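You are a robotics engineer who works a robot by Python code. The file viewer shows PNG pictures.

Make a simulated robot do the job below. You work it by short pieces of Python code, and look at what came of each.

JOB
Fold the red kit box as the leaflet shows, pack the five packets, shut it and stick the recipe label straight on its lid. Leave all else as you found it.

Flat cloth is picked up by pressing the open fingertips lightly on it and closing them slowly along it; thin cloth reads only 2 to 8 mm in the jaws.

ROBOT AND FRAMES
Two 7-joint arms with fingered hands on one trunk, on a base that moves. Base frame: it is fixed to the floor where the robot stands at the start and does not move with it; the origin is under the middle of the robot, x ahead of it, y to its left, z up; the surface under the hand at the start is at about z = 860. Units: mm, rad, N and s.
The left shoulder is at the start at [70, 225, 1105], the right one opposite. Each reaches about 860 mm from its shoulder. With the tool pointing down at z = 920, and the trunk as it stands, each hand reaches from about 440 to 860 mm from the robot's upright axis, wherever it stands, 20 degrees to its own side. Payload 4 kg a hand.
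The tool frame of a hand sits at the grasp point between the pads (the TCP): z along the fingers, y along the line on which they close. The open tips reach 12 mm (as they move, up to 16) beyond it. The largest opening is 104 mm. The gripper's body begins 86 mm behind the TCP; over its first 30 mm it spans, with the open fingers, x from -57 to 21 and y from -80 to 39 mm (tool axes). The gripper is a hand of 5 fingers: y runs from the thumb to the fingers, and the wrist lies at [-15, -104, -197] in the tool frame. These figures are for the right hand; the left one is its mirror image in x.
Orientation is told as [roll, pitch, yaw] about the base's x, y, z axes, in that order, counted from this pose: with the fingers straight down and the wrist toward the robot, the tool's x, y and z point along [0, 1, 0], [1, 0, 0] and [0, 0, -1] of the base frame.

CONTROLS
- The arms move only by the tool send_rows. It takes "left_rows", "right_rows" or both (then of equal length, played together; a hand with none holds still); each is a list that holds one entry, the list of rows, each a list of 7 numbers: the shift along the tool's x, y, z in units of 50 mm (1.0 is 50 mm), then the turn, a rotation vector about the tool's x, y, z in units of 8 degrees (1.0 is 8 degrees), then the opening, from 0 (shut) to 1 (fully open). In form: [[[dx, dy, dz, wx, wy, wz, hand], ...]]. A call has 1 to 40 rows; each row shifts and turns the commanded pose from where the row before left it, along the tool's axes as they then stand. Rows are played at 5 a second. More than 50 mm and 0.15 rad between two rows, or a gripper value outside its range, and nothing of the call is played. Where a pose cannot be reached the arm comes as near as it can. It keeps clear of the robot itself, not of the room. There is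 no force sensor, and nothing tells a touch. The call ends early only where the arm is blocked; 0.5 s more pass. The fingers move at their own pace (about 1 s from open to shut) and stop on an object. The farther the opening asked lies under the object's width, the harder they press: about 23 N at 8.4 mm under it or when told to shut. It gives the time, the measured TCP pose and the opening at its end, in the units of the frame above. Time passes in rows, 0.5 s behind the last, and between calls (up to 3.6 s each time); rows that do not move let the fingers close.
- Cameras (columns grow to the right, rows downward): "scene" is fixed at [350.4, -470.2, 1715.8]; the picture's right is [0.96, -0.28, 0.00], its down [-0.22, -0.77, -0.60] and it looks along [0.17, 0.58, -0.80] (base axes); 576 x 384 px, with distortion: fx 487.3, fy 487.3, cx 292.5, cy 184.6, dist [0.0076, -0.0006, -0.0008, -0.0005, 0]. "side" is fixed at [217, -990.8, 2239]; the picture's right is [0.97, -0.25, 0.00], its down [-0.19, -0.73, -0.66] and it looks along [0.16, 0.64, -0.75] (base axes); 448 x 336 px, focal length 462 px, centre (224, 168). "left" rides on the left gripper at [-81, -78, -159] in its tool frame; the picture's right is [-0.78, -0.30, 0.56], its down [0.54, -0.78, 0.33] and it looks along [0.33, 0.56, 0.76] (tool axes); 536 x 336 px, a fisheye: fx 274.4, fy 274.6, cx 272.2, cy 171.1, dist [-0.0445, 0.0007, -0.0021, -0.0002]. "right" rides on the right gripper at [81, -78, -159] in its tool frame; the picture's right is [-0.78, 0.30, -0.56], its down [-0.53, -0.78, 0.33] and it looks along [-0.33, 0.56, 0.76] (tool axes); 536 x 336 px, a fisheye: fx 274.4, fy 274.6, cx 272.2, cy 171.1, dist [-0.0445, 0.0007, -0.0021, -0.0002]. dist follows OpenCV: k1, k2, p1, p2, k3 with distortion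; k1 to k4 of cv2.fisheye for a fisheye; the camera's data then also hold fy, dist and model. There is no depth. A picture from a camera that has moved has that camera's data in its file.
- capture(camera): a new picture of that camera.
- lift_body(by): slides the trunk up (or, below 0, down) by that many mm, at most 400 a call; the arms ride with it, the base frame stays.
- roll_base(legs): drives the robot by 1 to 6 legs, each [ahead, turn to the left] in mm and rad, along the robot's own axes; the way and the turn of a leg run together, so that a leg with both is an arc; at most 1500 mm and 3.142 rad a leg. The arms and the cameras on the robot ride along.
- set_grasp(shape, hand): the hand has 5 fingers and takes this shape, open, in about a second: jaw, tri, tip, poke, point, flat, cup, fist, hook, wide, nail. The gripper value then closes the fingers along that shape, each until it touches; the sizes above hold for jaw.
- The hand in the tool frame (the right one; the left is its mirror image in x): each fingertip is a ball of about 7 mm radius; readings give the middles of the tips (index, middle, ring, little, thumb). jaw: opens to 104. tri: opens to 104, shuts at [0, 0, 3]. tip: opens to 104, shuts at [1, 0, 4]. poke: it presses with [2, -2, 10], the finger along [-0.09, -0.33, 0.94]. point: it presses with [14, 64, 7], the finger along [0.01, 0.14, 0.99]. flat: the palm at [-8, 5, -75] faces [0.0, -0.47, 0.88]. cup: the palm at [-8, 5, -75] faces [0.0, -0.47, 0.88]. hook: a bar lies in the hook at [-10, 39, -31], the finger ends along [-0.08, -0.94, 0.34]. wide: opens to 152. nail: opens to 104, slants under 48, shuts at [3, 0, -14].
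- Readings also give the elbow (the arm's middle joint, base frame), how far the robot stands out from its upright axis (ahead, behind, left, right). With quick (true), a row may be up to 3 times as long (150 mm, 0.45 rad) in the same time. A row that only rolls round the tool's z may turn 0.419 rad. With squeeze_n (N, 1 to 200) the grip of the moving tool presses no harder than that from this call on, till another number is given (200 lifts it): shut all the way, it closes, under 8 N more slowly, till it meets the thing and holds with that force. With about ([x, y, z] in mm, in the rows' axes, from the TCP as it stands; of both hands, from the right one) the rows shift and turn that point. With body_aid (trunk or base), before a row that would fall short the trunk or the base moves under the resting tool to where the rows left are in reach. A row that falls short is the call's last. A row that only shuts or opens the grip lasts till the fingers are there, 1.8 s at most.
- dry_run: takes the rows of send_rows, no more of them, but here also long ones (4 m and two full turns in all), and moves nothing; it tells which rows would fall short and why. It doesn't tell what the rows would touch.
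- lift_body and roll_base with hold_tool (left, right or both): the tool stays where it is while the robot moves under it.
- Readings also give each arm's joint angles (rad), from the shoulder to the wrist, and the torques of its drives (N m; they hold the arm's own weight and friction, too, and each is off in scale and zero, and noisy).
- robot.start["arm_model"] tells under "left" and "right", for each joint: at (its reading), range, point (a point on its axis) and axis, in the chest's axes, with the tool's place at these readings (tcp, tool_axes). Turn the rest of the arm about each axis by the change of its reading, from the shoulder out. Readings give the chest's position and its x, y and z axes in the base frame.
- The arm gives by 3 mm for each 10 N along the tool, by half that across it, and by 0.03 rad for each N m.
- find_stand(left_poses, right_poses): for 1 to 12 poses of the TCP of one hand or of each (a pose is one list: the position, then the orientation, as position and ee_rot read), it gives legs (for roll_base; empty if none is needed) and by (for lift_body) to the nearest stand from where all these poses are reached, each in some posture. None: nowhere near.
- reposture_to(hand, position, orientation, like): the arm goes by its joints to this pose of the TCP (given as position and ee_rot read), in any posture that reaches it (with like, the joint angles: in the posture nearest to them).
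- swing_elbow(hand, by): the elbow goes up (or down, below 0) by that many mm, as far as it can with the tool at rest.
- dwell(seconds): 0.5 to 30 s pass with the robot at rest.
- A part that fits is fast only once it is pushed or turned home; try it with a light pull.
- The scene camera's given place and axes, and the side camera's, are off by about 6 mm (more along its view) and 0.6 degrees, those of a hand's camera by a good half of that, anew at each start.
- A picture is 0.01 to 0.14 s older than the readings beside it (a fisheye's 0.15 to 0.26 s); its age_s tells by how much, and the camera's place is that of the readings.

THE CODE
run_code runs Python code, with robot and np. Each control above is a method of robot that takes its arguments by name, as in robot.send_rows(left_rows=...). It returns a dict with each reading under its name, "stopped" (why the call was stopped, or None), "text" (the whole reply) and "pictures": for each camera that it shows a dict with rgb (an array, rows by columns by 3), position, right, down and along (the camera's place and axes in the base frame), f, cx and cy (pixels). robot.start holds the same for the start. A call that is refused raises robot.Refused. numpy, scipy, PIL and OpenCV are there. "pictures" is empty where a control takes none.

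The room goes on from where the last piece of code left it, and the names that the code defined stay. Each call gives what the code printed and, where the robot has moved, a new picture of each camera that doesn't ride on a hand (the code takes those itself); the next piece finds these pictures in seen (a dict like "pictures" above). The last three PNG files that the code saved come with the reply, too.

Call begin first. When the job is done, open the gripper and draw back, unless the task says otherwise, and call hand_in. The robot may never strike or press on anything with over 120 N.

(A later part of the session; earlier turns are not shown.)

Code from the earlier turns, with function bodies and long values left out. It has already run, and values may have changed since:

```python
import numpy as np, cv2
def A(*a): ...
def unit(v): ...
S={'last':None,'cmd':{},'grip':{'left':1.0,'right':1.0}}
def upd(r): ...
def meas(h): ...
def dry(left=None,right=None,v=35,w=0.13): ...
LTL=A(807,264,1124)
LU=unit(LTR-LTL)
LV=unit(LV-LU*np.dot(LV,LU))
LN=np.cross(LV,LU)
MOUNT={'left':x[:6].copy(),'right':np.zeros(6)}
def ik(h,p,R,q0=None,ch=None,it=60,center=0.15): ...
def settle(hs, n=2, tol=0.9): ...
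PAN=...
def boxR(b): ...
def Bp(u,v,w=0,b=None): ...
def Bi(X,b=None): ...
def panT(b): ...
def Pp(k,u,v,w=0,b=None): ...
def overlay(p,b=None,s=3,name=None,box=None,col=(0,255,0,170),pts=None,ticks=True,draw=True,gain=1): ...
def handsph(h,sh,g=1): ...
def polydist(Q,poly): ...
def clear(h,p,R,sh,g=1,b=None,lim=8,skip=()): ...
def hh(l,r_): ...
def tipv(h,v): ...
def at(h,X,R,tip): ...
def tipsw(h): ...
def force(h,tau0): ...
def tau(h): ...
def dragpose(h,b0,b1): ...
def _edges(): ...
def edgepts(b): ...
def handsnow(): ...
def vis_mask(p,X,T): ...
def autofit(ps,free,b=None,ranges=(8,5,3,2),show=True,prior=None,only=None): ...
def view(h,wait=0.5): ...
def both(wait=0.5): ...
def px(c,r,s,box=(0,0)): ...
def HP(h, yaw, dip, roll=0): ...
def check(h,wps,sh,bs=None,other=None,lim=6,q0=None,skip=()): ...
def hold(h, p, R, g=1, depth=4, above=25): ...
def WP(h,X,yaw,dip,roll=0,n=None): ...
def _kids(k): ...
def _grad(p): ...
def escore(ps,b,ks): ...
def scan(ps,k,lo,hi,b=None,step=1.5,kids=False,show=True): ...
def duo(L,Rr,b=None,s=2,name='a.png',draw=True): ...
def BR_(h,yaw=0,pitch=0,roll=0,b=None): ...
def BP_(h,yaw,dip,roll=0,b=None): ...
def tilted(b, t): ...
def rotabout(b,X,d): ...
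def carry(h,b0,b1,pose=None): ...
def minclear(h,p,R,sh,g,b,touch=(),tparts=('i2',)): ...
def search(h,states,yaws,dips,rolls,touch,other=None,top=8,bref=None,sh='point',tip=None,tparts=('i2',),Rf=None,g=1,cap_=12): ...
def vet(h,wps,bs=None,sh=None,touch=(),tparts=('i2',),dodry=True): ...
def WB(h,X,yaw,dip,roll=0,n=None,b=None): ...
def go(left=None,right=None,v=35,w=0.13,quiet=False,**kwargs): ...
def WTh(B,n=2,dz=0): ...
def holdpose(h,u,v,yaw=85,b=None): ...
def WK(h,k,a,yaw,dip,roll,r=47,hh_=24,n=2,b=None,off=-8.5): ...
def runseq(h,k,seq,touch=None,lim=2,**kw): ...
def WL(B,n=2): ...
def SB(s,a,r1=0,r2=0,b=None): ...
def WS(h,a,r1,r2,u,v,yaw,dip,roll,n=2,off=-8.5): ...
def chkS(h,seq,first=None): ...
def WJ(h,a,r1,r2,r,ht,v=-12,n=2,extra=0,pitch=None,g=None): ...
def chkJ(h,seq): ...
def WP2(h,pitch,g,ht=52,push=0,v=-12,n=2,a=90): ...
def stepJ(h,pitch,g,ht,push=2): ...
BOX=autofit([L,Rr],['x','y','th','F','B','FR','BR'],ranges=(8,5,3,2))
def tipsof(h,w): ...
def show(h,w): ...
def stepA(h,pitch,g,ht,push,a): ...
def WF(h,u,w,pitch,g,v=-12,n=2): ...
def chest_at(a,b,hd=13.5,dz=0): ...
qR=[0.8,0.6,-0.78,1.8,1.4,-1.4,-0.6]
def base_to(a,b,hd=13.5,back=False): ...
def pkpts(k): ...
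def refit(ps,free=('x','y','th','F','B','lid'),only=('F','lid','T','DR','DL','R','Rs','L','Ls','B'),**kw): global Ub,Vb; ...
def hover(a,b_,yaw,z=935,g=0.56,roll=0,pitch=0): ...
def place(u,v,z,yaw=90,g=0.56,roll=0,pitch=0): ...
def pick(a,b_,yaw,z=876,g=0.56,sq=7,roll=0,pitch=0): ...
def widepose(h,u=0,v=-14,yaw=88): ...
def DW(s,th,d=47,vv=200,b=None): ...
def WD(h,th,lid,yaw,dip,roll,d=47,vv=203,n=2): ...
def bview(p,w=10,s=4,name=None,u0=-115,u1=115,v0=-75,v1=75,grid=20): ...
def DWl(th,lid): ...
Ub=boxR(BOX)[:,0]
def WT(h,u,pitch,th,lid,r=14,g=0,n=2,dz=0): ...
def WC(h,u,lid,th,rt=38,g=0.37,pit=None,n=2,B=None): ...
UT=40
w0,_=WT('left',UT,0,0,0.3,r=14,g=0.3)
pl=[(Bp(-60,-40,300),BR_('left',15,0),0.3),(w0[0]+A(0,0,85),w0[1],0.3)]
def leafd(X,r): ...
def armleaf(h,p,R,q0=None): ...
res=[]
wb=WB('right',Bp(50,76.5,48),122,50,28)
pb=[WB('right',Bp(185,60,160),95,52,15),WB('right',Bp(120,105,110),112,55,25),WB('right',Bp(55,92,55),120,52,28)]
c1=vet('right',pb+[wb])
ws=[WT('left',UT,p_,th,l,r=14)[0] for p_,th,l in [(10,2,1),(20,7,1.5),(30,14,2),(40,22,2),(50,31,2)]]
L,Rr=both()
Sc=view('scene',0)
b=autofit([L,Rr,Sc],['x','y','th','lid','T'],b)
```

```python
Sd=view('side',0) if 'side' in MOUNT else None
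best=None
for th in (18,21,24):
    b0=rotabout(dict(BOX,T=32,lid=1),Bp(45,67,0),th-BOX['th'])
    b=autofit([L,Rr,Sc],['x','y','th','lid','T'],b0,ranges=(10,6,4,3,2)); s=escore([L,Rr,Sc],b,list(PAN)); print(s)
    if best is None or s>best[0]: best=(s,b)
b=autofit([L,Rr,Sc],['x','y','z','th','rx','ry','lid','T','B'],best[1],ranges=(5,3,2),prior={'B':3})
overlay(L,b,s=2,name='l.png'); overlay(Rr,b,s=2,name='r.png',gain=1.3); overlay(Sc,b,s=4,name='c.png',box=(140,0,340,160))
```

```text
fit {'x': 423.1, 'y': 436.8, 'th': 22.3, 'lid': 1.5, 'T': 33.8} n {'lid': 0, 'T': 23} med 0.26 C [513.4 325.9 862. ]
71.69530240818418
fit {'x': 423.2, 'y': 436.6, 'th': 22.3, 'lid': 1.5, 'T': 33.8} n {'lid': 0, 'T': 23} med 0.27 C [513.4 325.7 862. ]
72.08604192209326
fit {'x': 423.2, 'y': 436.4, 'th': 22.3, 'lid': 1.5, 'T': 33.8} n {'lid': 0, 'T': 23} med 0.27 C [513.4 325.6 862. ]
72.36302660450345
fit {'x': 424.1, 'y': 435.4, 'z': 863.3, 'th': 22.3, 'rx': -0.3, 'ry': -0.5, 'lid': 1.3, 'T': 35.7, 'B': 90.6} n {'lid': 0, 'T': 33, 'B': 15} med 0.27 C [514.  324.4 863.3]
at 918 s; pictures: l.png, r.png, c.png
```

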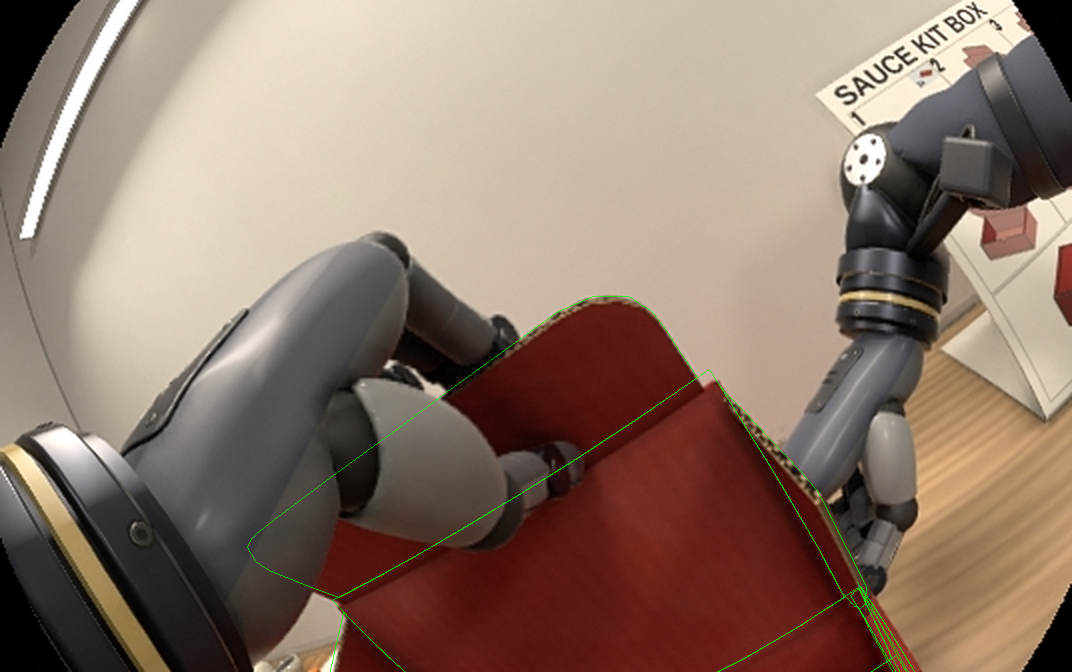

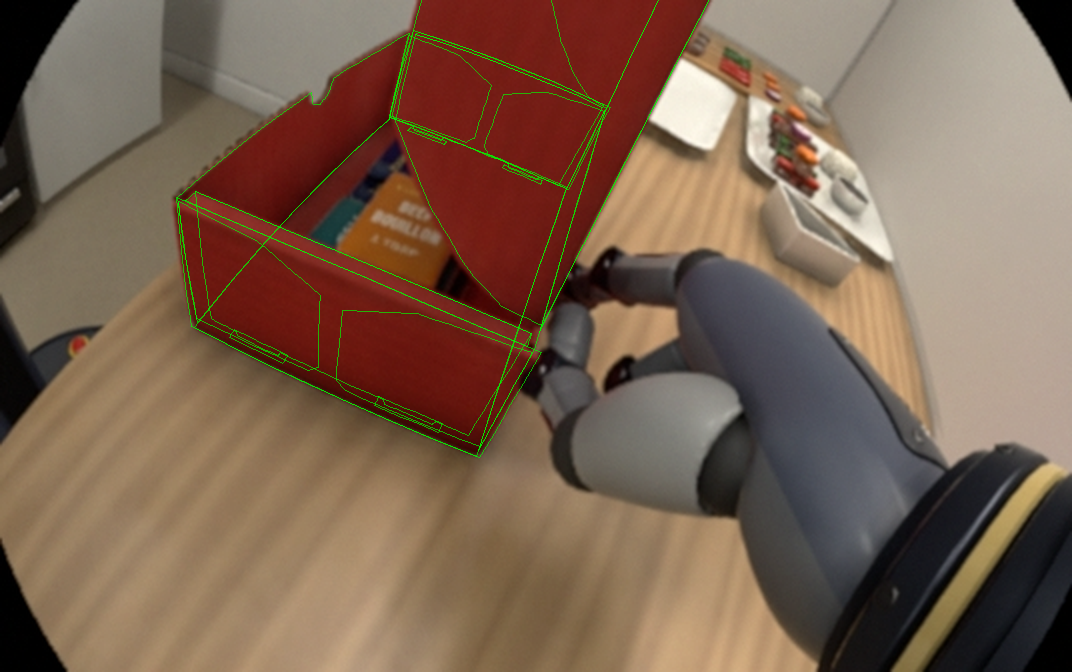

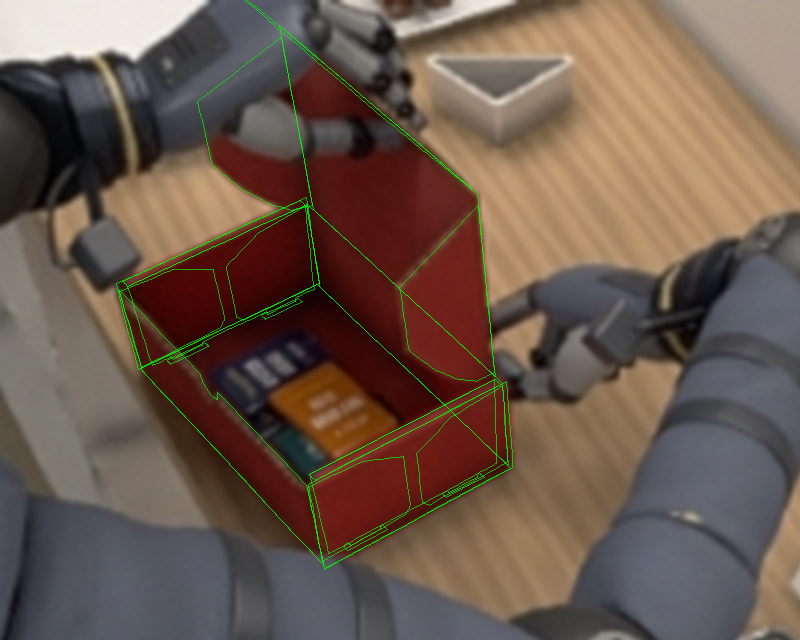

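```python
bf=dict(b)
def carryP(h,k,b0,b1,pose=None):
    p,R=S['cmd'][h] if pose is None else pose; t0,R0_=panT(b0)[k]; t1,R1=panT(b1)[k]; Rd=R1@R0_.T
    return t1+Rd@(p-t0),Rd@R
base0=dict(bf,z=862,rx=0,ry=0)
piv=Pp('T',UT,265.5,0,base0)
tg=[dict(rotabout(base0,piv,dt),T=t,lid=l) for dt,t,l in [(-3,42,1.5),(-6,50,1.5),(-8,58,1.5),(-8,66,1),(-8,74,0.5),(-8,80,0)]]
ws=[(*carryP('left','T',base0,t),0,3) for t in tg]
for w,t in zip(ws,tg): print(t['T'],{k:v for k,v in clear('left',w[0],w[1],'jaw',0,t,15).items() if k not in('T','lid')},hh((w[0],w[1],'jaw',0),(*meas('right'),'point',1)))
dry(left=ws)
go(left=ws[:3])
L,Rr=both(); Sc=view('scene',0); b=autofit([L,Rr,Sc],['x','y','th','lid','T'],tg[2],ranges=(10,6,4,3,2)); overlay(L,b,s=2,name='l.png'); overlay(Rr,b,s=2,name='r.png',gain=1.3); overlay(Sc,b,s=4,name='c.png',box=(140,0,340,160))
```

```text
42 {} (105.7, 't2', 'palm')
50 {} (104.9, 't2', 'palm')
58 {} (103.9, 't2', 'palm')
66 {} (102.1, 't2', 'palm')
74 {} (100.1, 't2', 'palm')
80 {} (98.5, 't2', 'palm')
DRY: every row is in reach
left fingertips at the last pose, as now bent (base frame): [[489.0, 416.0, 1068.0], [486.0, 433.0, 1069.0], [481.0, 450.0, 1069.0], [467.0, 462.0, 1072.0], [487.0, 423.0, 1056.0]]
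left pos [ 481.1  421.4 1069.3] err [-0.1  0.2 -0.2] rerr(deg) [ 0.1  0.4 -0. ] w 0.2 q [ 0.92  0.4  -1.53  1.9  -1.05 -0.96  1.76] el [  41.  635. 1050.]
fit {'x': 425.4, 'y': 445.5, 'th': 16.9, 'lid': 0.4, 'T': 56.3} n {'lid': 0, 'T': 35} med 0.28 C [517.6 333.8 862. ]
at 921 s; pictures: scene, side, l.png, r.png, c.png
```

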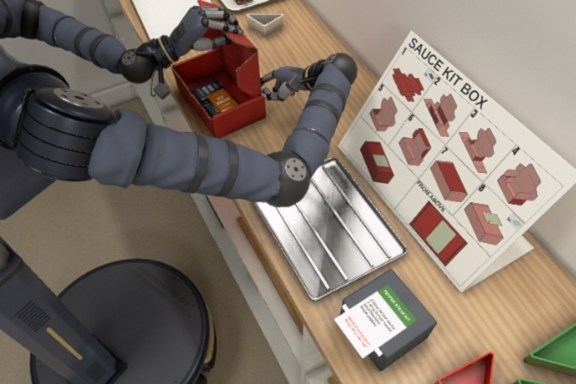

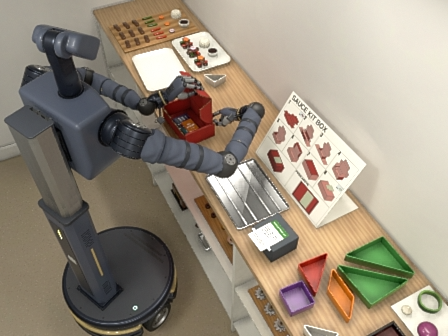

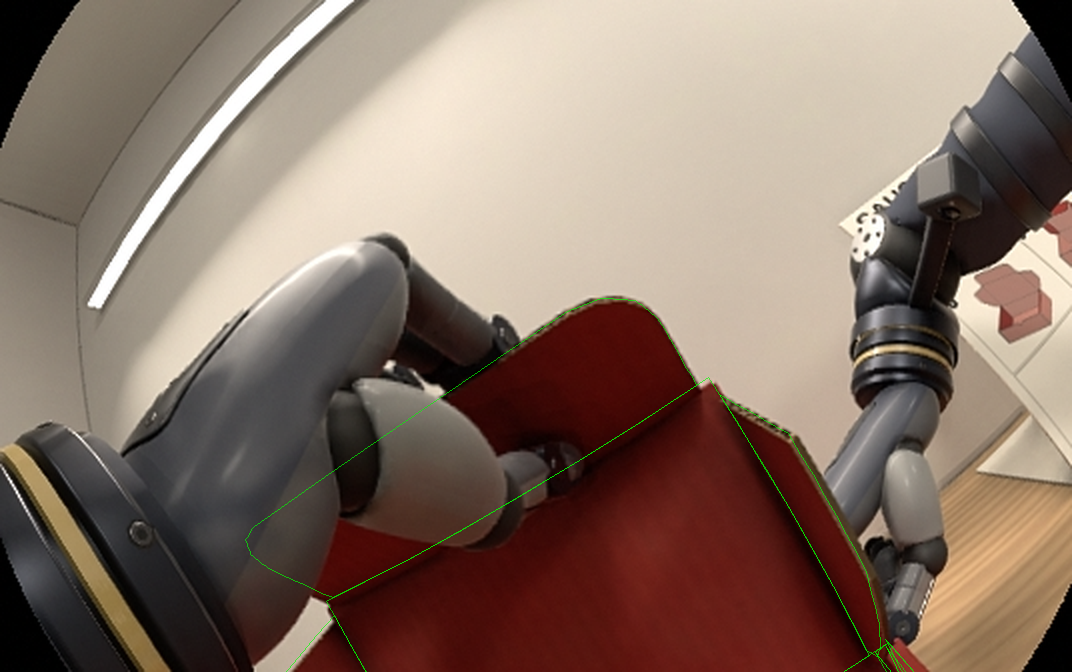

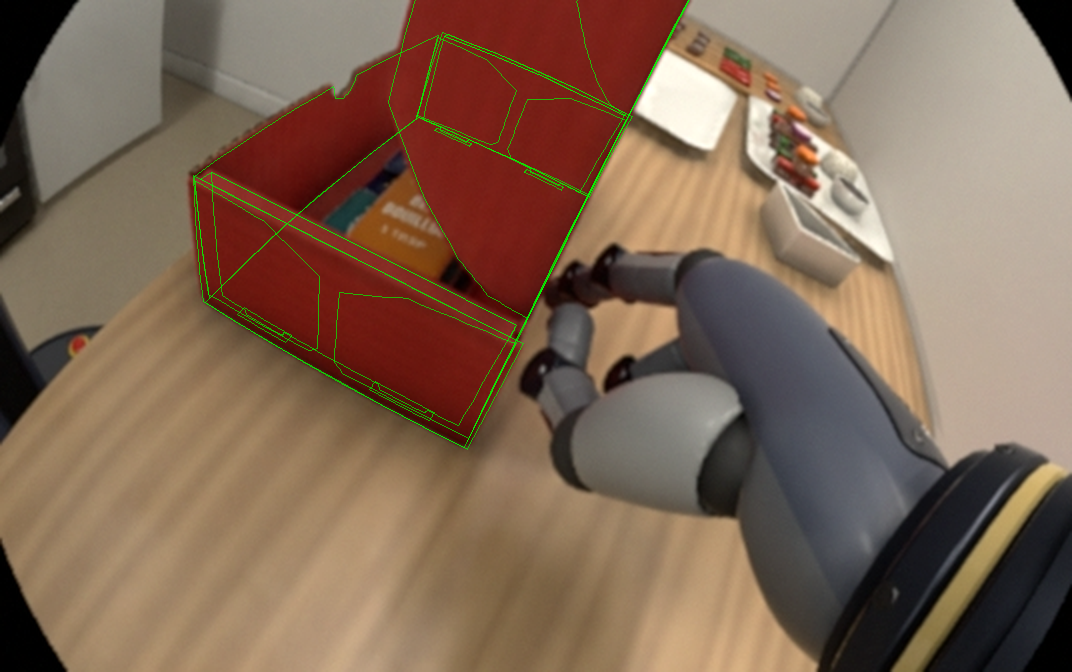

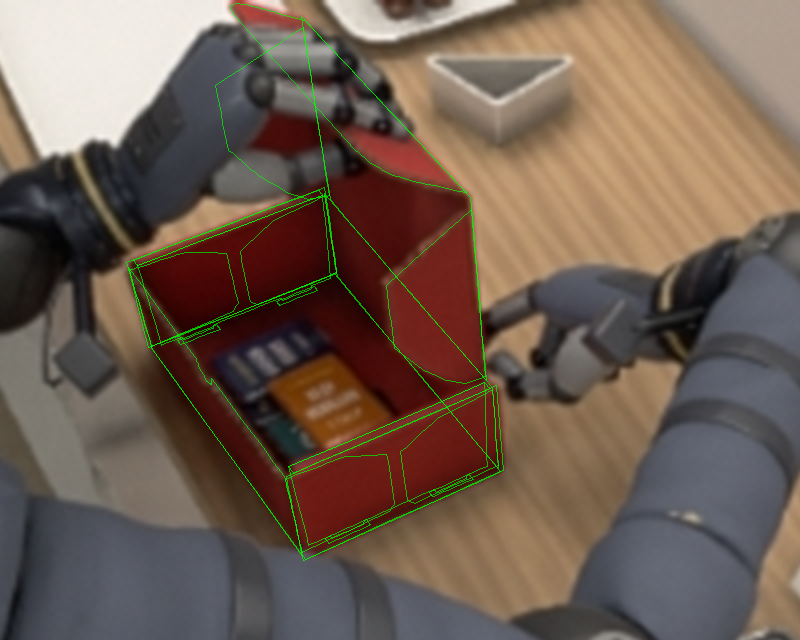

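```python
b0=dict(b); piv=Pp('T',UT,265.5,0,b0)
tg=[dict(rotabout(b0,piv,dt),T=t,lid=l) for dt,t,l in [(-1,64,0.5),(-2,72,0.5),(-2.5,80,0.3),(-3,87,0)]]
ws=[(*carryP('left','T',b0,t),0,3) for t in tg]
for w,t in zip(ws,tg): print(t['T'],{k:v for k,v in clear('left',w[0],w[1],'jaw',0,t,25).items() if k not in('T',)})
ok='every row' in dry(left=ws)['text']
```

```text
64 {'lid': (9.2, 't2')}
72 {'lid': (8.8, 't2')}
80 {'F': (16.8, 'wrist'), 'lid': (8.1, 't2')}
87 {'F': (-5.0, 'flange'), 'FR': (23.1, 'cam'), 'R': (23.8, 'cam'), 'lid': (7.2, 't2'), 'counter': (18.0, 'wrist')}
DRY: every row is in reach
left fingertips at the last pose, as now bent (base frame): [[485.0, 416.0, 1064.0], [483.0, 433.0, 1066.0], [479.0, 450.0, 1065.0], [464.0, 464.0, 1066.0], [485.0, 424.0, 1052.0]]
at 921 s; pictures: scene, side
```

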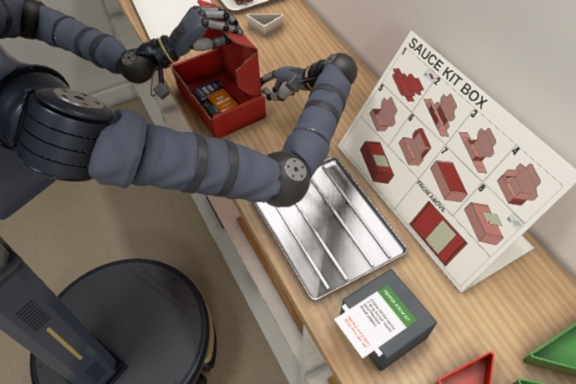

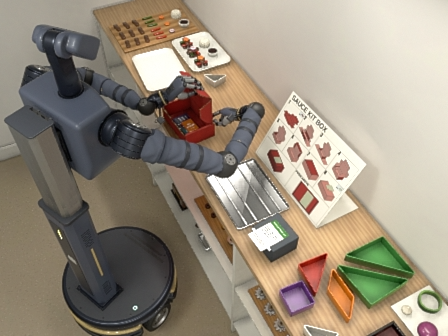

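```python
go(left=ws[:3])
L,Rr=both(); Sc=view('scene',0); b=autofit([L,Rr,Sc],['x','y','th','lid','T'],tg[2],ranges=(10,6,4,3,2)); overlay(Sc,b,s=4,name='c.png',box=(140,0,340,160))
b0=dict(b)
ws=[(*carryP('left','T',b0,dict(b0,T=t)),0,2) for t in (b0['T']-10,b0['T']-20,b0['T']-30,b0['T']-40)]
go(left=ws); p,R=S['cmd']['left']; go(left=(p,R,0.3,1),quiet=True); upd(robot.dwell(seconds=0.5))
d=Pp('T',0,326,0,dict(b0,T=50))-Pp('T',0,265.5,0,dict(b0,T=50)); d=unit(d)
go(left=[(p+d*75,R,0.3),(p+d*110-Ub*50,R,0.3)])
L,Rr=both(); Sc=view('scene',0); b=scan([L,Sc],'T',30,70,b0); b=autofit([L,Rr,Sc],['x','y','th','lid','T','DR','DL'],b,ranges=(10,6,4,3,2)); overlay(L,b,s=2,name='l.png'); overlay(Rr,b,s=2,name='r.png',gain=1.3)
```

```text
left pos [ 479.1  422.  1062.9] err [0.  0.6 1.3] rerr(deg) [0.  0.  0.1] w 0.2 q [ 0.87  0.32 -1.62  1.57 -1.73 -1.16  2.24] el [  51.  611. 1032.]
fit {'x': 424.6, 'y': 447.9, 'th': 15.9, 'lid': -0.6, 'T': 79.1} n {'lid': 0, 'T': 66} med 0.3 C [517.4 336.5 862. ]
left pos [ 486.7  425.  1074.3] err [ 2.1  2.  -0.7] rerr(deg) [0.1 0.1 0. ] w 0.2 q [ 1.07  0.43 -1.5   2.   -0.5  -0.94  1.55] el [  51.  656. 1089.]
left pos [ 397.4  448.8 1146.4] err [5.4 0.3 0.6] rerr(deg) [0.2 0.  0.1] w 30.5 q [ 1.16  0.68 -1.44  2.38 -0.3  -1.05  1.46] el [  -9.  701. 1133.]
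scan T [(52.5, 20.8), (46.5, 19.0), (31.5, 4.2)]
fit {'x': 426.5, 'y': 444.8, 'th': 15.7, 'lid': -1.2, 'T': 51.8, 'DR': 84.7, 'DL': 82.7} n {'lid': 0, 'T': 84, 'DR': 109, 'DL': 43} med 0.27 C [518.5 332.9 862. ]
at 930 s; pictures: scene, side, c.png, l.png, r.png
```

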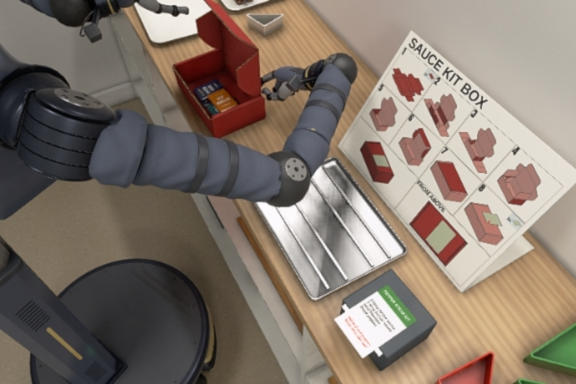

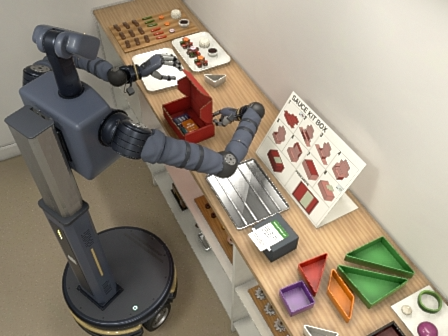

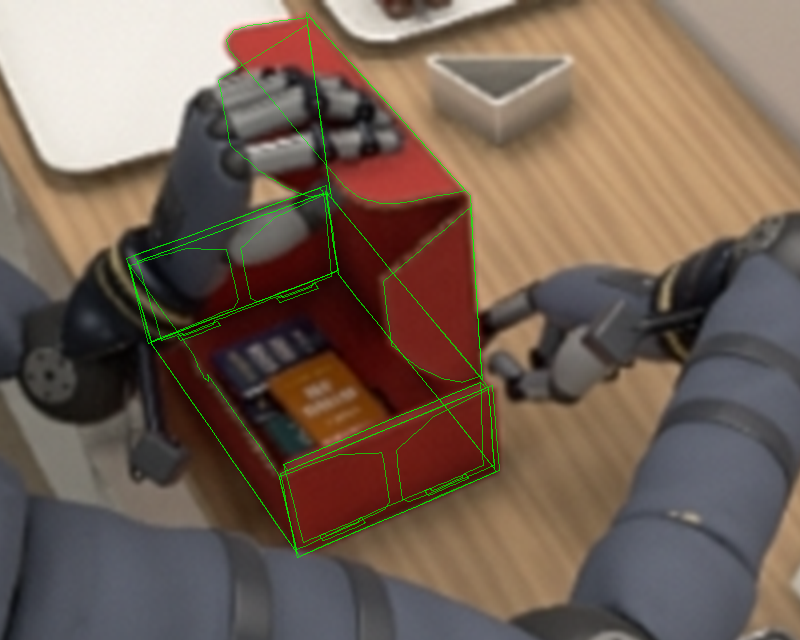

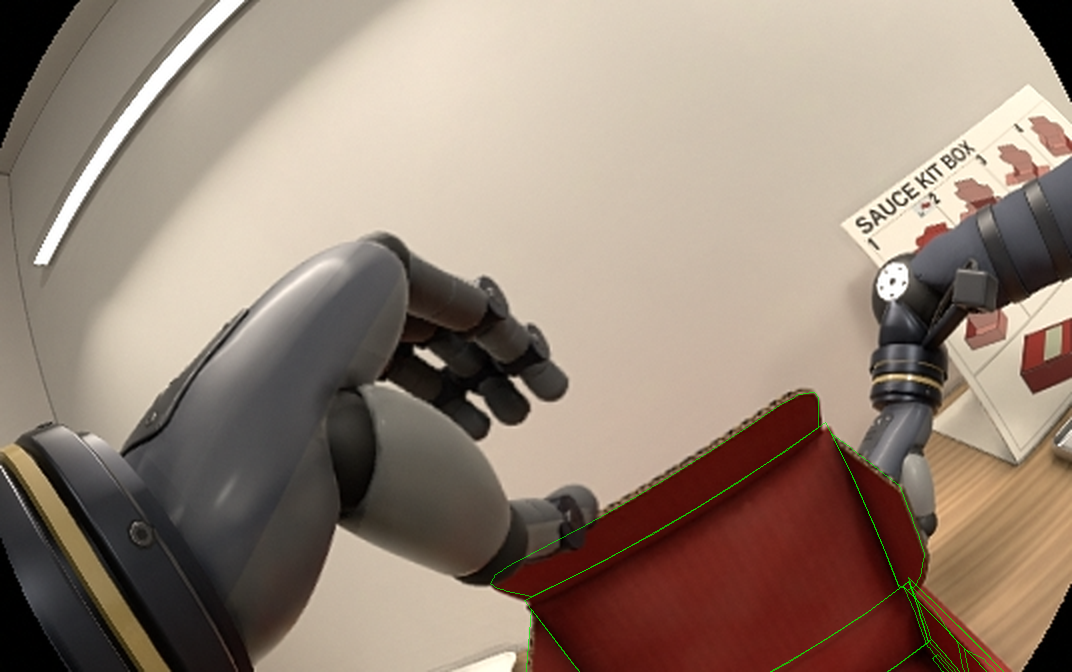

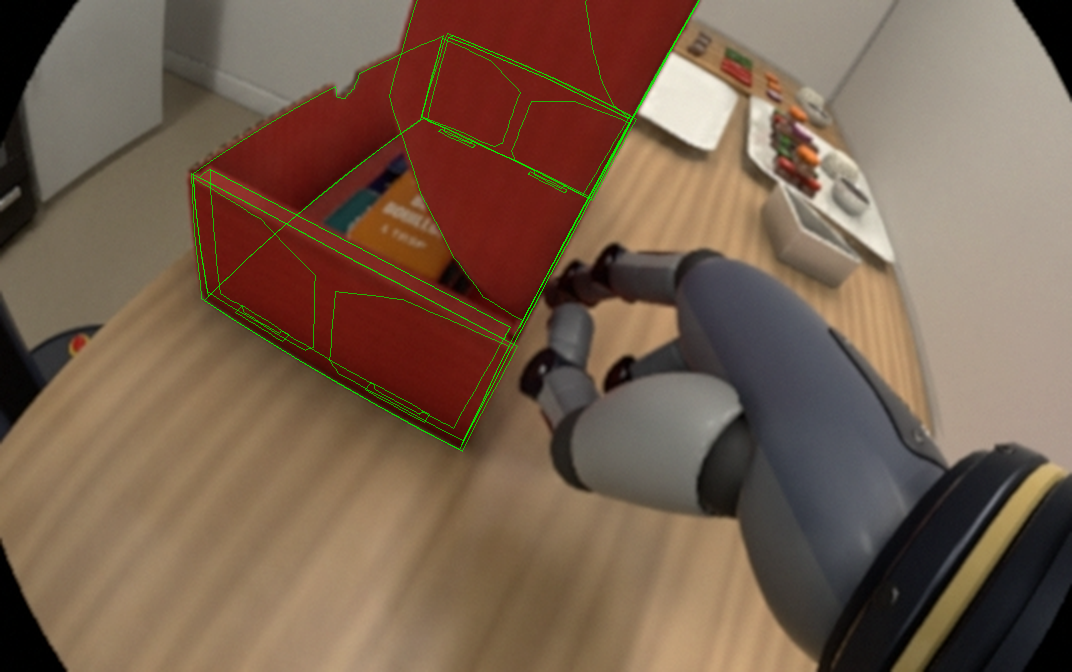

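```python
BOX.update({k:b[k] for k in ('x','y','th','lid','T')}); BOX.update(z=862,rx=0,ry=0,B=90,DR=84.3,DL=83.6,F=87.5); Ub=boxR(BOX)[:,0]; Vb=boxR(BOX)[:,1]
print('blocker',Bi(tipsw('right'))[0].round(1))
UC=42; GC=0.38
def WC(lid,th,rt=40,dp=-24,g=None,n=2,b=None,u=None):
    g=GC if g is None else g; bb=dict(BOX if b is None else b,lid=lid,T=th)
    T=Pp('T',UC if u is None else u,265.5+rt,-8.5,bb); R=BR_('left',0,lid+dp,0,bb)
    return (T-R@A(0,-8-52*g,3),R,g,n),bb
sq1=[(-1,35,32),(-1,51,34),(0,65,36),(1,78,37.5),(2,90,39),(3,102,40)]
sq2=[(10,103,40),(20,103,40),(30,103,40),(40,103,40),(50,104,40),(58,104,40),(64,104,40),(68,103,40)]
q=None
for a in sq1+sq2:
    w,bb=WC(*a); q,ep,er,mg,pts=ik('left',w[0],w[1],q); print(a,clear('left',w[0],w[1],'jaw',GC,dict(bb,T=max(51,a[1])),8),round(ep),round(mg,2),hh((w[0],w[1],'jaw',GC),(*meas('right'),'point',1))[0],Bi(Pp('T',0,326,0,bb))[1:].round(1))
```

```text
blocker [51.  73.9 45.5]
(-1, 35, 32) {} 0 0.24 84.2 [ 35.5 248.6]
(-1, 51, 34) {'T': (0.9, 't2')} 0 0.27 82.7 [ 22.9 237.4]
(0, 65, 36) {'T': (0.9, 't2')} 0 0.32 81.1 [ 12.2 224.1]
(1, 78, 37.5) {'lid': (6.7, 'm2'), 'T': (0.9, 't2')} 0 0.35 78.3 [  5.3 210. ]
(2, 90, 39) {'lid': (2.6, 'm2'), 'T': (0.8, 't2')} 0 0.38 75.0 [  2.  196.3]
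(3, 102, 40) {'lid': (0.7, 'm2'), 'T': (0.8, 't2')} 0 0.4 70.7 [  1.7 182.7]
(10, 103, 40) {'lid': (0.7, 'm2'), 'T': (0.8, 't2')} 0 0.49 76.9 [-11.5 172.9]
(20, 103, 40) {'lid': (0.7, 'm2'), 'T': (0.8, 't2')} 0 0.58 86.6 [-28.6 157.6]
(30, 103, 40) {'lid': (0.7, 'm2'), 'T': (0.8, 't2')} 0 0.58 94.4 [-42.8 139.7]
(40, 103, 40) {'lid': (0.7, 'm2'), 'T': (0.8, 't2')} 0 0.43 100.7 [-53.7 119.5]
(50, 104, 40) {'lid': (0.7, 'm2'), 'T': (0.8, 't2')} 0 0.34 104.4 [-60.   97.3]
(58, 104, 40) {'lid': (0.7, 'm2'), 'T': (0.8, 't2')} 0 0.32 107.4 [-63.   79.3]
(64, 104, 40) {'lid': (0.7, 'm2'), 'T': (0.8, 't2')} 0 0.34 107.8 [-63.5  65.6]
(68, 103, 40) {'F': (3.3, 't2'), 'lid': (0.7, 'm2'), 'T': (0.8, 't2')} 0 0.37 108.4 [-64.1  56.7]
at 930 s; pictures: none, as the robot has not moved
```

```python
w0,_=WC(*sq1[0]); p,R=S['cmd']['left']
pre=[(Bp(10,0,300),BR_('left',0,25),GC),(w0[0]+A(0,0,35),BR_('left',0,-10),GC),w0]
if vet('left',pre)>5:
    go(left=pre); settle('left'); t0=tau('left')
    go(left=[WC(*a)[0] for a in sq1[1:]]); print(force('left',t0).round(1),S['last']['left_gripper_width'],Bi(tipsw('left')).round(1).tolist())
    L,Rr=both(); Sc=view('scene',0); b=autofit([L,Rr,Sc],['x','y','th','lid','T'],dict(BOX,lid=3,T=100),ranges=(10,6,4,3,2)); overlay(L,b,s=2,name='l.png'); overlay(Rr,b,s=2,name='r.png',gain=1.3); overlay(Sc,b,s=4,name='c.png',box=(140,0,340,160))
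```

```text
vet left min (8.9, 'T:t2', 14) of 15 hands 83.2
left pos [ 523.7  429.5 1082.5] err [ 4.1  2.2 -0.2] rerr(deg) [-0.1  0.2  0.1] w 39.9 q [ 1.62 -0.18 -1.41  0.83  1.38 -1.55  0.62] el [ 218.  528. 1263.]
left pos [ 480.   415.  1054.3] err [-2.4 -1.9  3.3] rerr(deg) [-0.3  0.3 -0. ] w 40.8 q [ 1.63 -0.   -1.52  1.25  1.41 -1.46  0.87] el [ 184.  582. 1253.]
[-5.5  0.2  6.4] 40.8 [[49.2, 66.5, 178.5], [32.2, 67.4, 178.7], [15.4, 68.1, 181.3], [1.1, 74.4, 192.4], [42.4, 12.2, 200.2]]
fit {'x': 425.1, 'y': 444.1, 'th': 16.2, 'lid': 4.4, 'T': 93.1} n {'lid': 0, 'T': 39} med 0.27 C [517.1 332.6 862. ]
at 937 s; pictures: scene, side, l.png, r.png, c.png
```

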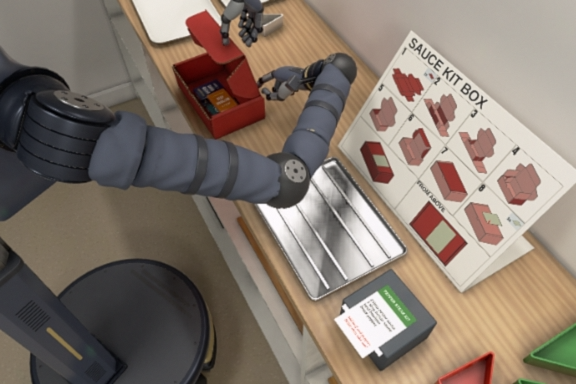

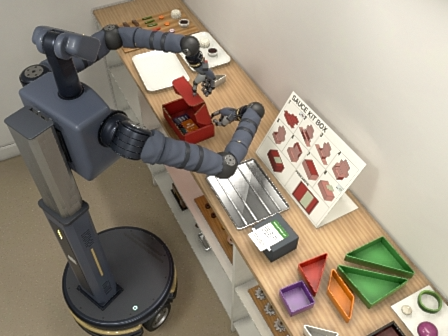

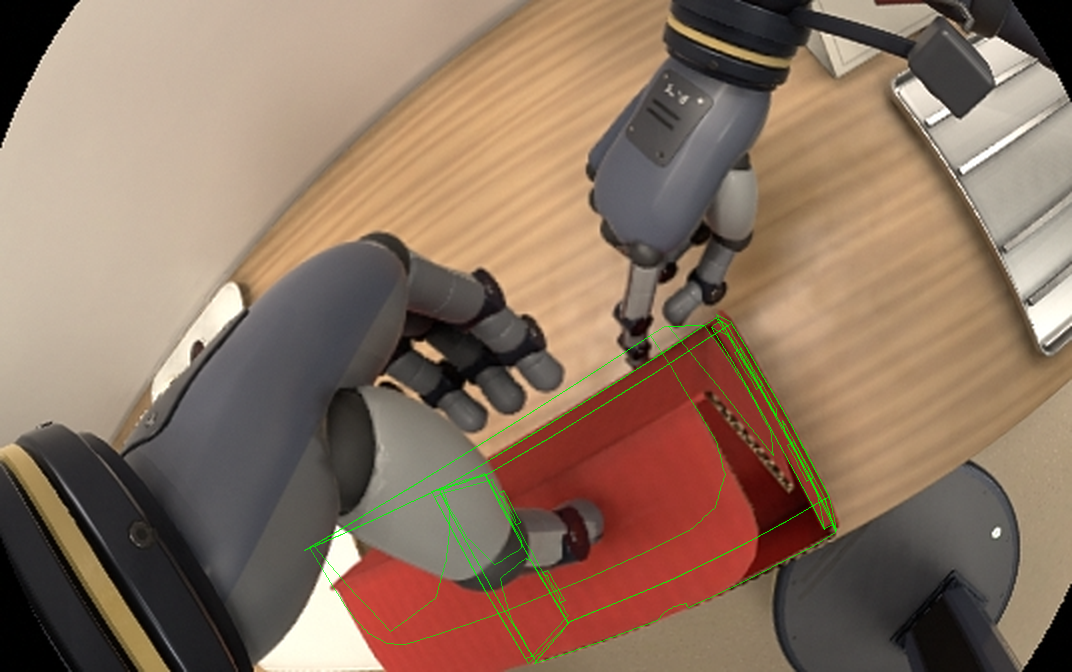

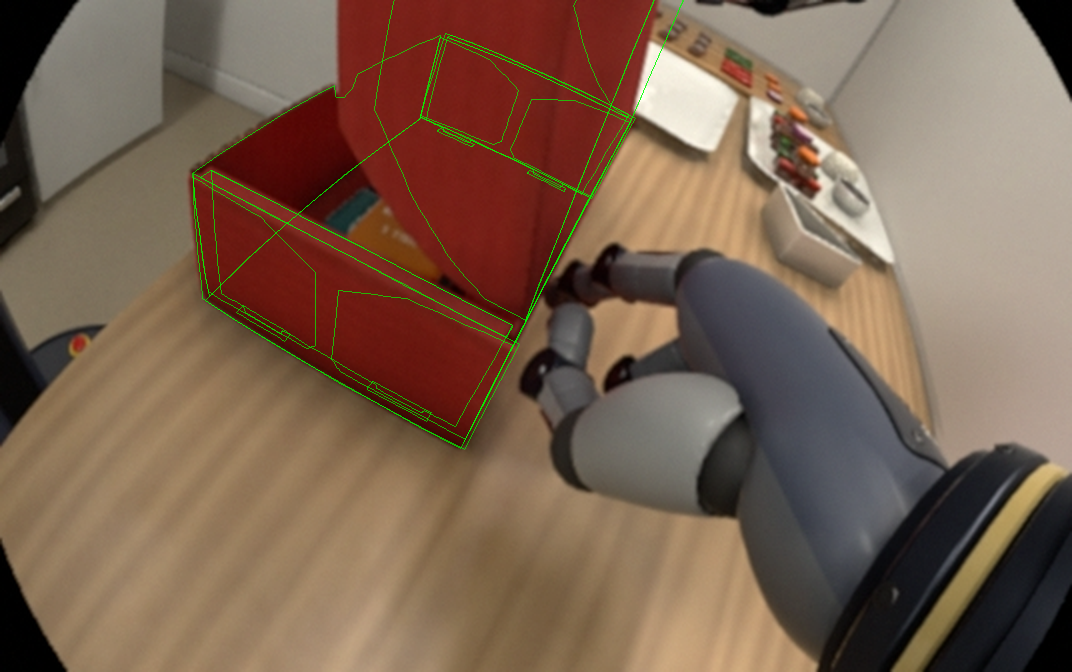

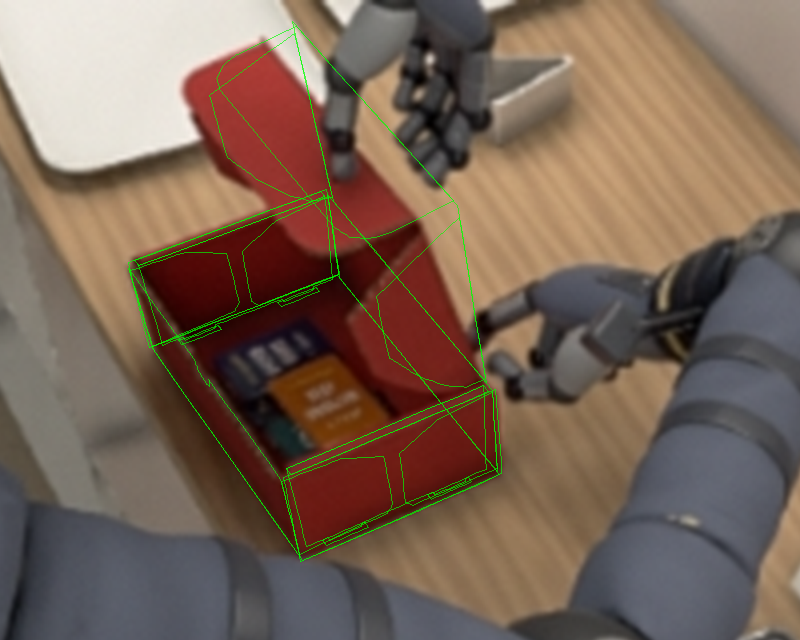

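```python
best=max(((escore([L,Rr,Sc],dict(BOX,lid=l,T=t),['lid','T','DR','DL']),l,t) for l in range(8,30,2) for t in range(55,95,4))); print(best)
b=autofit([L,Rr,Sc],['x','y','th','lid','T','B'],dict(BOX,lid=best[1],T=best[2]),ranges=(6,4,3,2),prior={'B':3}); overlay(L,b,s=2,name='l.png'); overlay(Sc,b,s=4,name='c.png',box=(140,0,340,160))
print((tipsw('left')[4]-panT(b)['T'][0])@panT(b)['T'][1])
```

```text
(np.float64(51.97630718886329), 16, 75)
fit {'x': 426.0, 'y': 444.2, 'th': 15.6, 'lid': 14.6, 'T': 75.1, 'B': 90.2} n {'lid': 0, 'T': 87, 'B': 20} med 0.25 C [517.9 332.5 862. ]
[ 42.831 283.084  -5.644]
at 937 s; pictures: l.png, c.png
```

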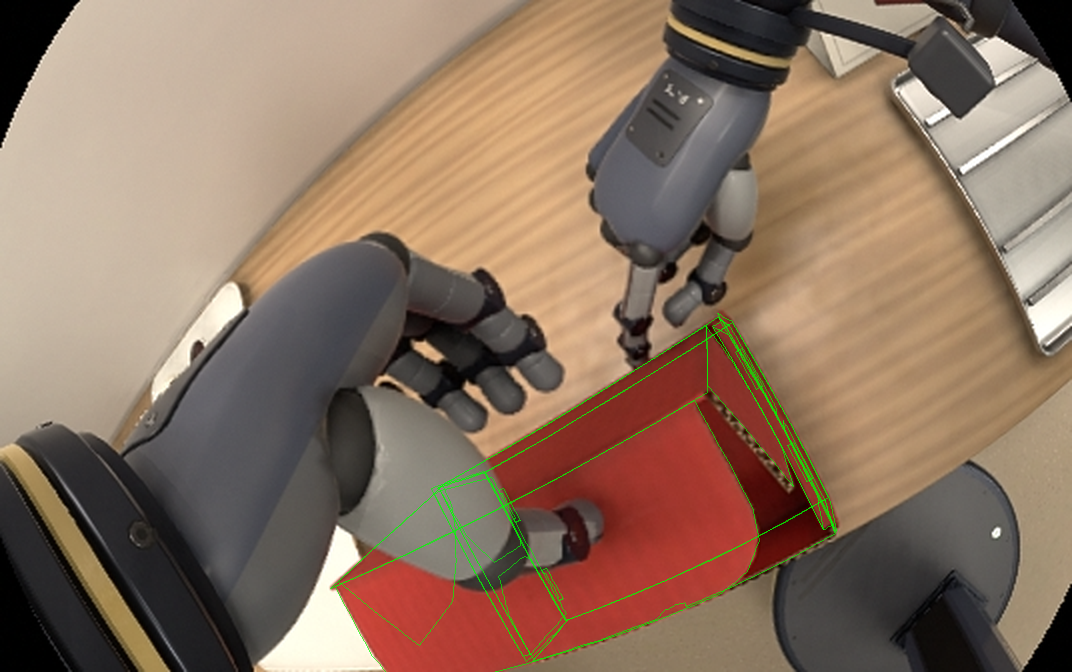

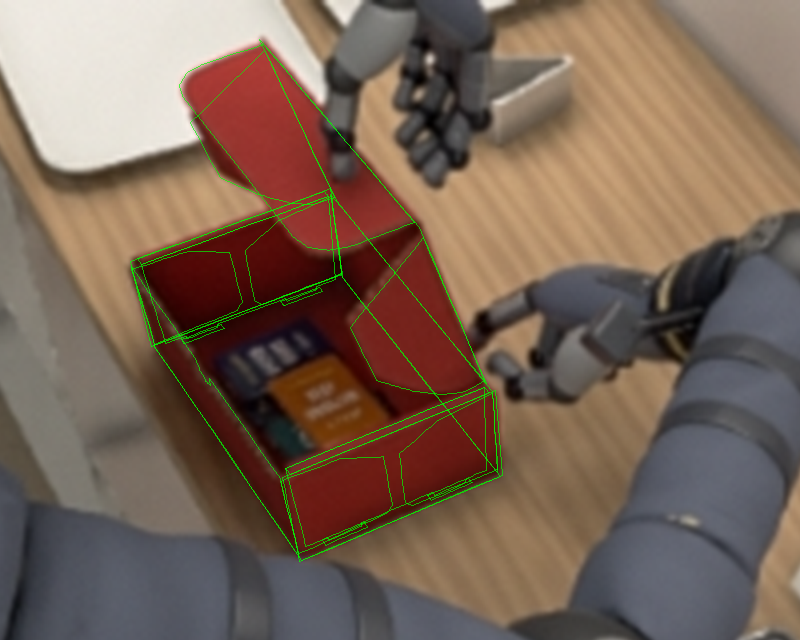

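```python
BOX.update(x=b['x'],y=b['y'],th=b['th'])
p,R=S['cmd']['left']; go(left=[(p+A(0,0,20),R,GC,3),(p+A(0,0,52)-Vb*5,R,GC,3)])
L,Rr=both(); Sc=view('scene',0)
best=max(((escore([L,Rr,Sc],dict(BOX,lid=l,T=t),['lid','T','DR','DL']),l,t) for l in range(-2,14,2) for t in range(42,70,4))); print(best)
b=autofit([L,Rr,Sc],['x','y','th','lid','T'],dict(BOX,lid=best[1],T=best[2]),ranges=(6,4,3,2)); overlay(L,b,s=2,name='l.png'); overlay(Sc,b,s=4,name='c.png',box=(140,0,340,160))
```

```text
left pos [ 477.4  413.7 1103. ] err [-0.2 -1.8 -0. ] rerr(deg) [ 0.1 -0.4 -0.1] w 39.7 q [ 1.7  -0.   -1.46  1.25  1.44 -1.53  0.87] el [ 184.  578. 1281.]
(np.float64(38.98628975241992), 4, 58)
fit {'x': 425.5, 'y': 444.9, 'th': 15.6, 'lid': 4.5, 'T': 55.5} n {'lid': 0, 'T': 84} med 0.28 C [517.6 333.3 862. ]
at 939 s; pictures: scene, side, l.png, c.png
```

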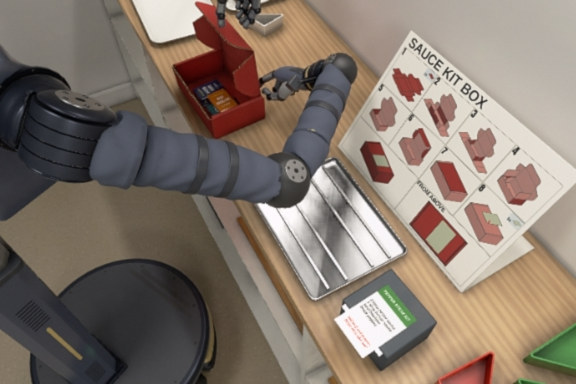

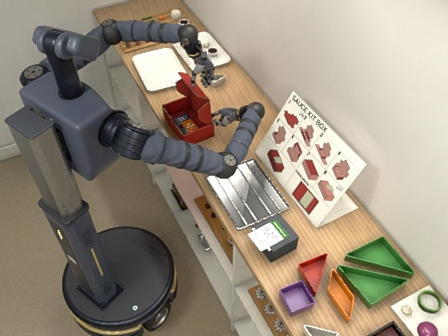

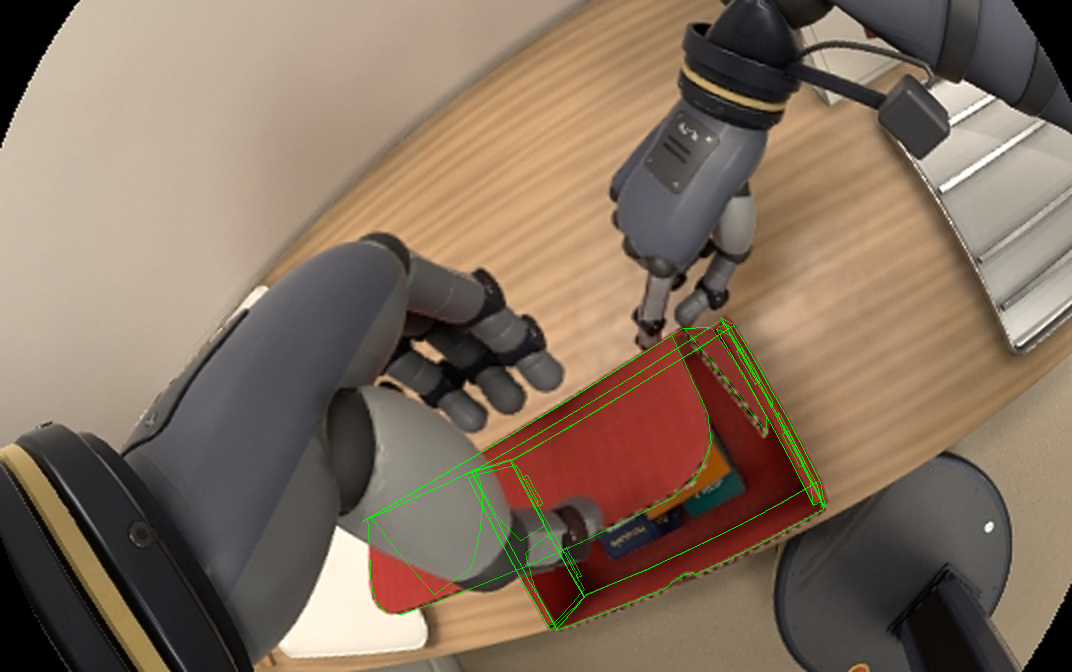

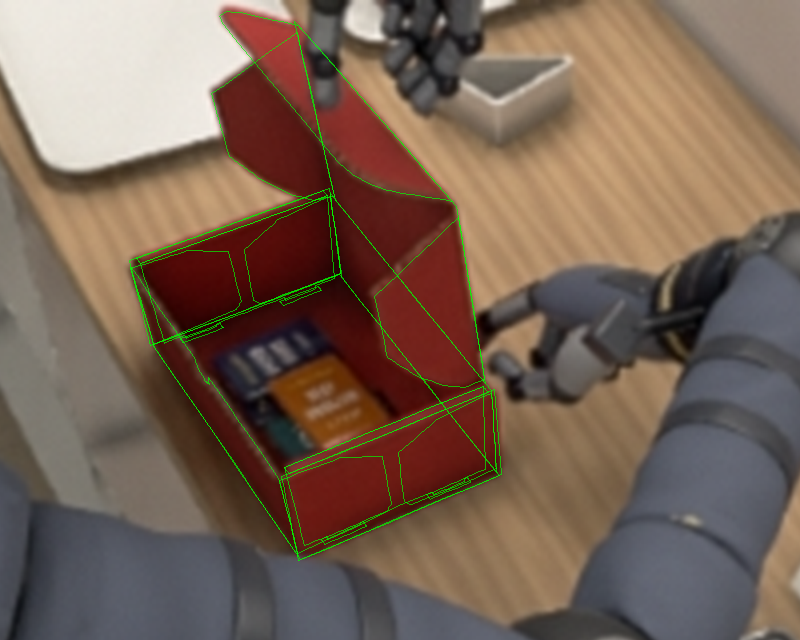

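```python
BOX.update(x=b['x'],y=b['y'],th=b['th'],lid=4.5,T=55.5); Ub=boxR(BOX)[:,0]; Vb=boxR(BOX)[:,1]
GC=0.38
sq1=[(4.5,40,40),(4.5,55,41),(10,61,41),(15,68,42),(18,76,42),(20,85,42),(21,94,42),(22,103,42)]
go(left=WC(*sq1[0])[0],quiet=True); settle('left'); t0=tau('left')
go(left=[WC(*a)[0] for a in sq1[1:]]); print(force('left',t0).round(1),S['last']['left_gripper_width'])
def lidfit(ls,ts,free=('x','y','th','lid','T','B'),pics=True):
    global L,Rr,Sc
    L,Rr=both(); Sc=view('scene',0)
    best=max(((escore([L,Rr,Sc],dict(BOX,lid=l,T=t),['lid','T','DR','DL']),l,t) for l in ls for t in ts)); print(best)
    b=autofit([L,Rr,Sc],list(free),dict(BOX,lid=best[1],T=best[2]),ranges=(6,4,3,2),prior={'B':3,'F':4})
    if pics: overlay(L,b,s=2,name='l.png'); overlay(Rr,b,s=2,name='r.png',gain=1.4); overlay(Sc,b,s=4,name='c.png',box=(140,0,340,160))
    tp=tipsw('left'); print('thumb',((tp[4]-panT(b)['T'][0])@panT(b)['T'][1]-A(0,265.5,0)).round(1),'fingers',((tp[:3]-panT(b)['lid'][0])@panT(b)['lid'][1]-A(0,134.3,0)).round(1).tolist(),'blocker',Bi(tipsw('right')[0],b).round(1))
    return b
b=lidfit(range(16,36,2),range(80,110,4))
```

```text
left pos [ 440.9  404.1 1038.1] err [-2.  -2.1  2.3] rerr(deg) [-0.   0.2 -0.3] w 40.7 q [ 1.64  0.19 -1.61  1.79  1.05 -1.33  1.28] el [ 147.  630. 1251.]
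[-4.   1.1  7.6] 40.7
(np.float64(56.43048205635292), 26, 92)
fit {'x': 425.5, 'y': 444.6, 'th': 15.8, 'lid': 26.4, 'T': 89.1, 'B': 89.6} n {'lid': 0, 'T': 86, 'B': 5} med 0.26 C [517.5 333.  862. ]
thumb [42.  36.6 -4.2] fingers [[48.9, 109.1, -11.1], [31.9, 109.3, -12.1], [15.1, 111.8, -13.3]] blocker [51.7 74.2 46.8]
at 944 s; pictures: scene, side, l.png, r.png, c.png
```

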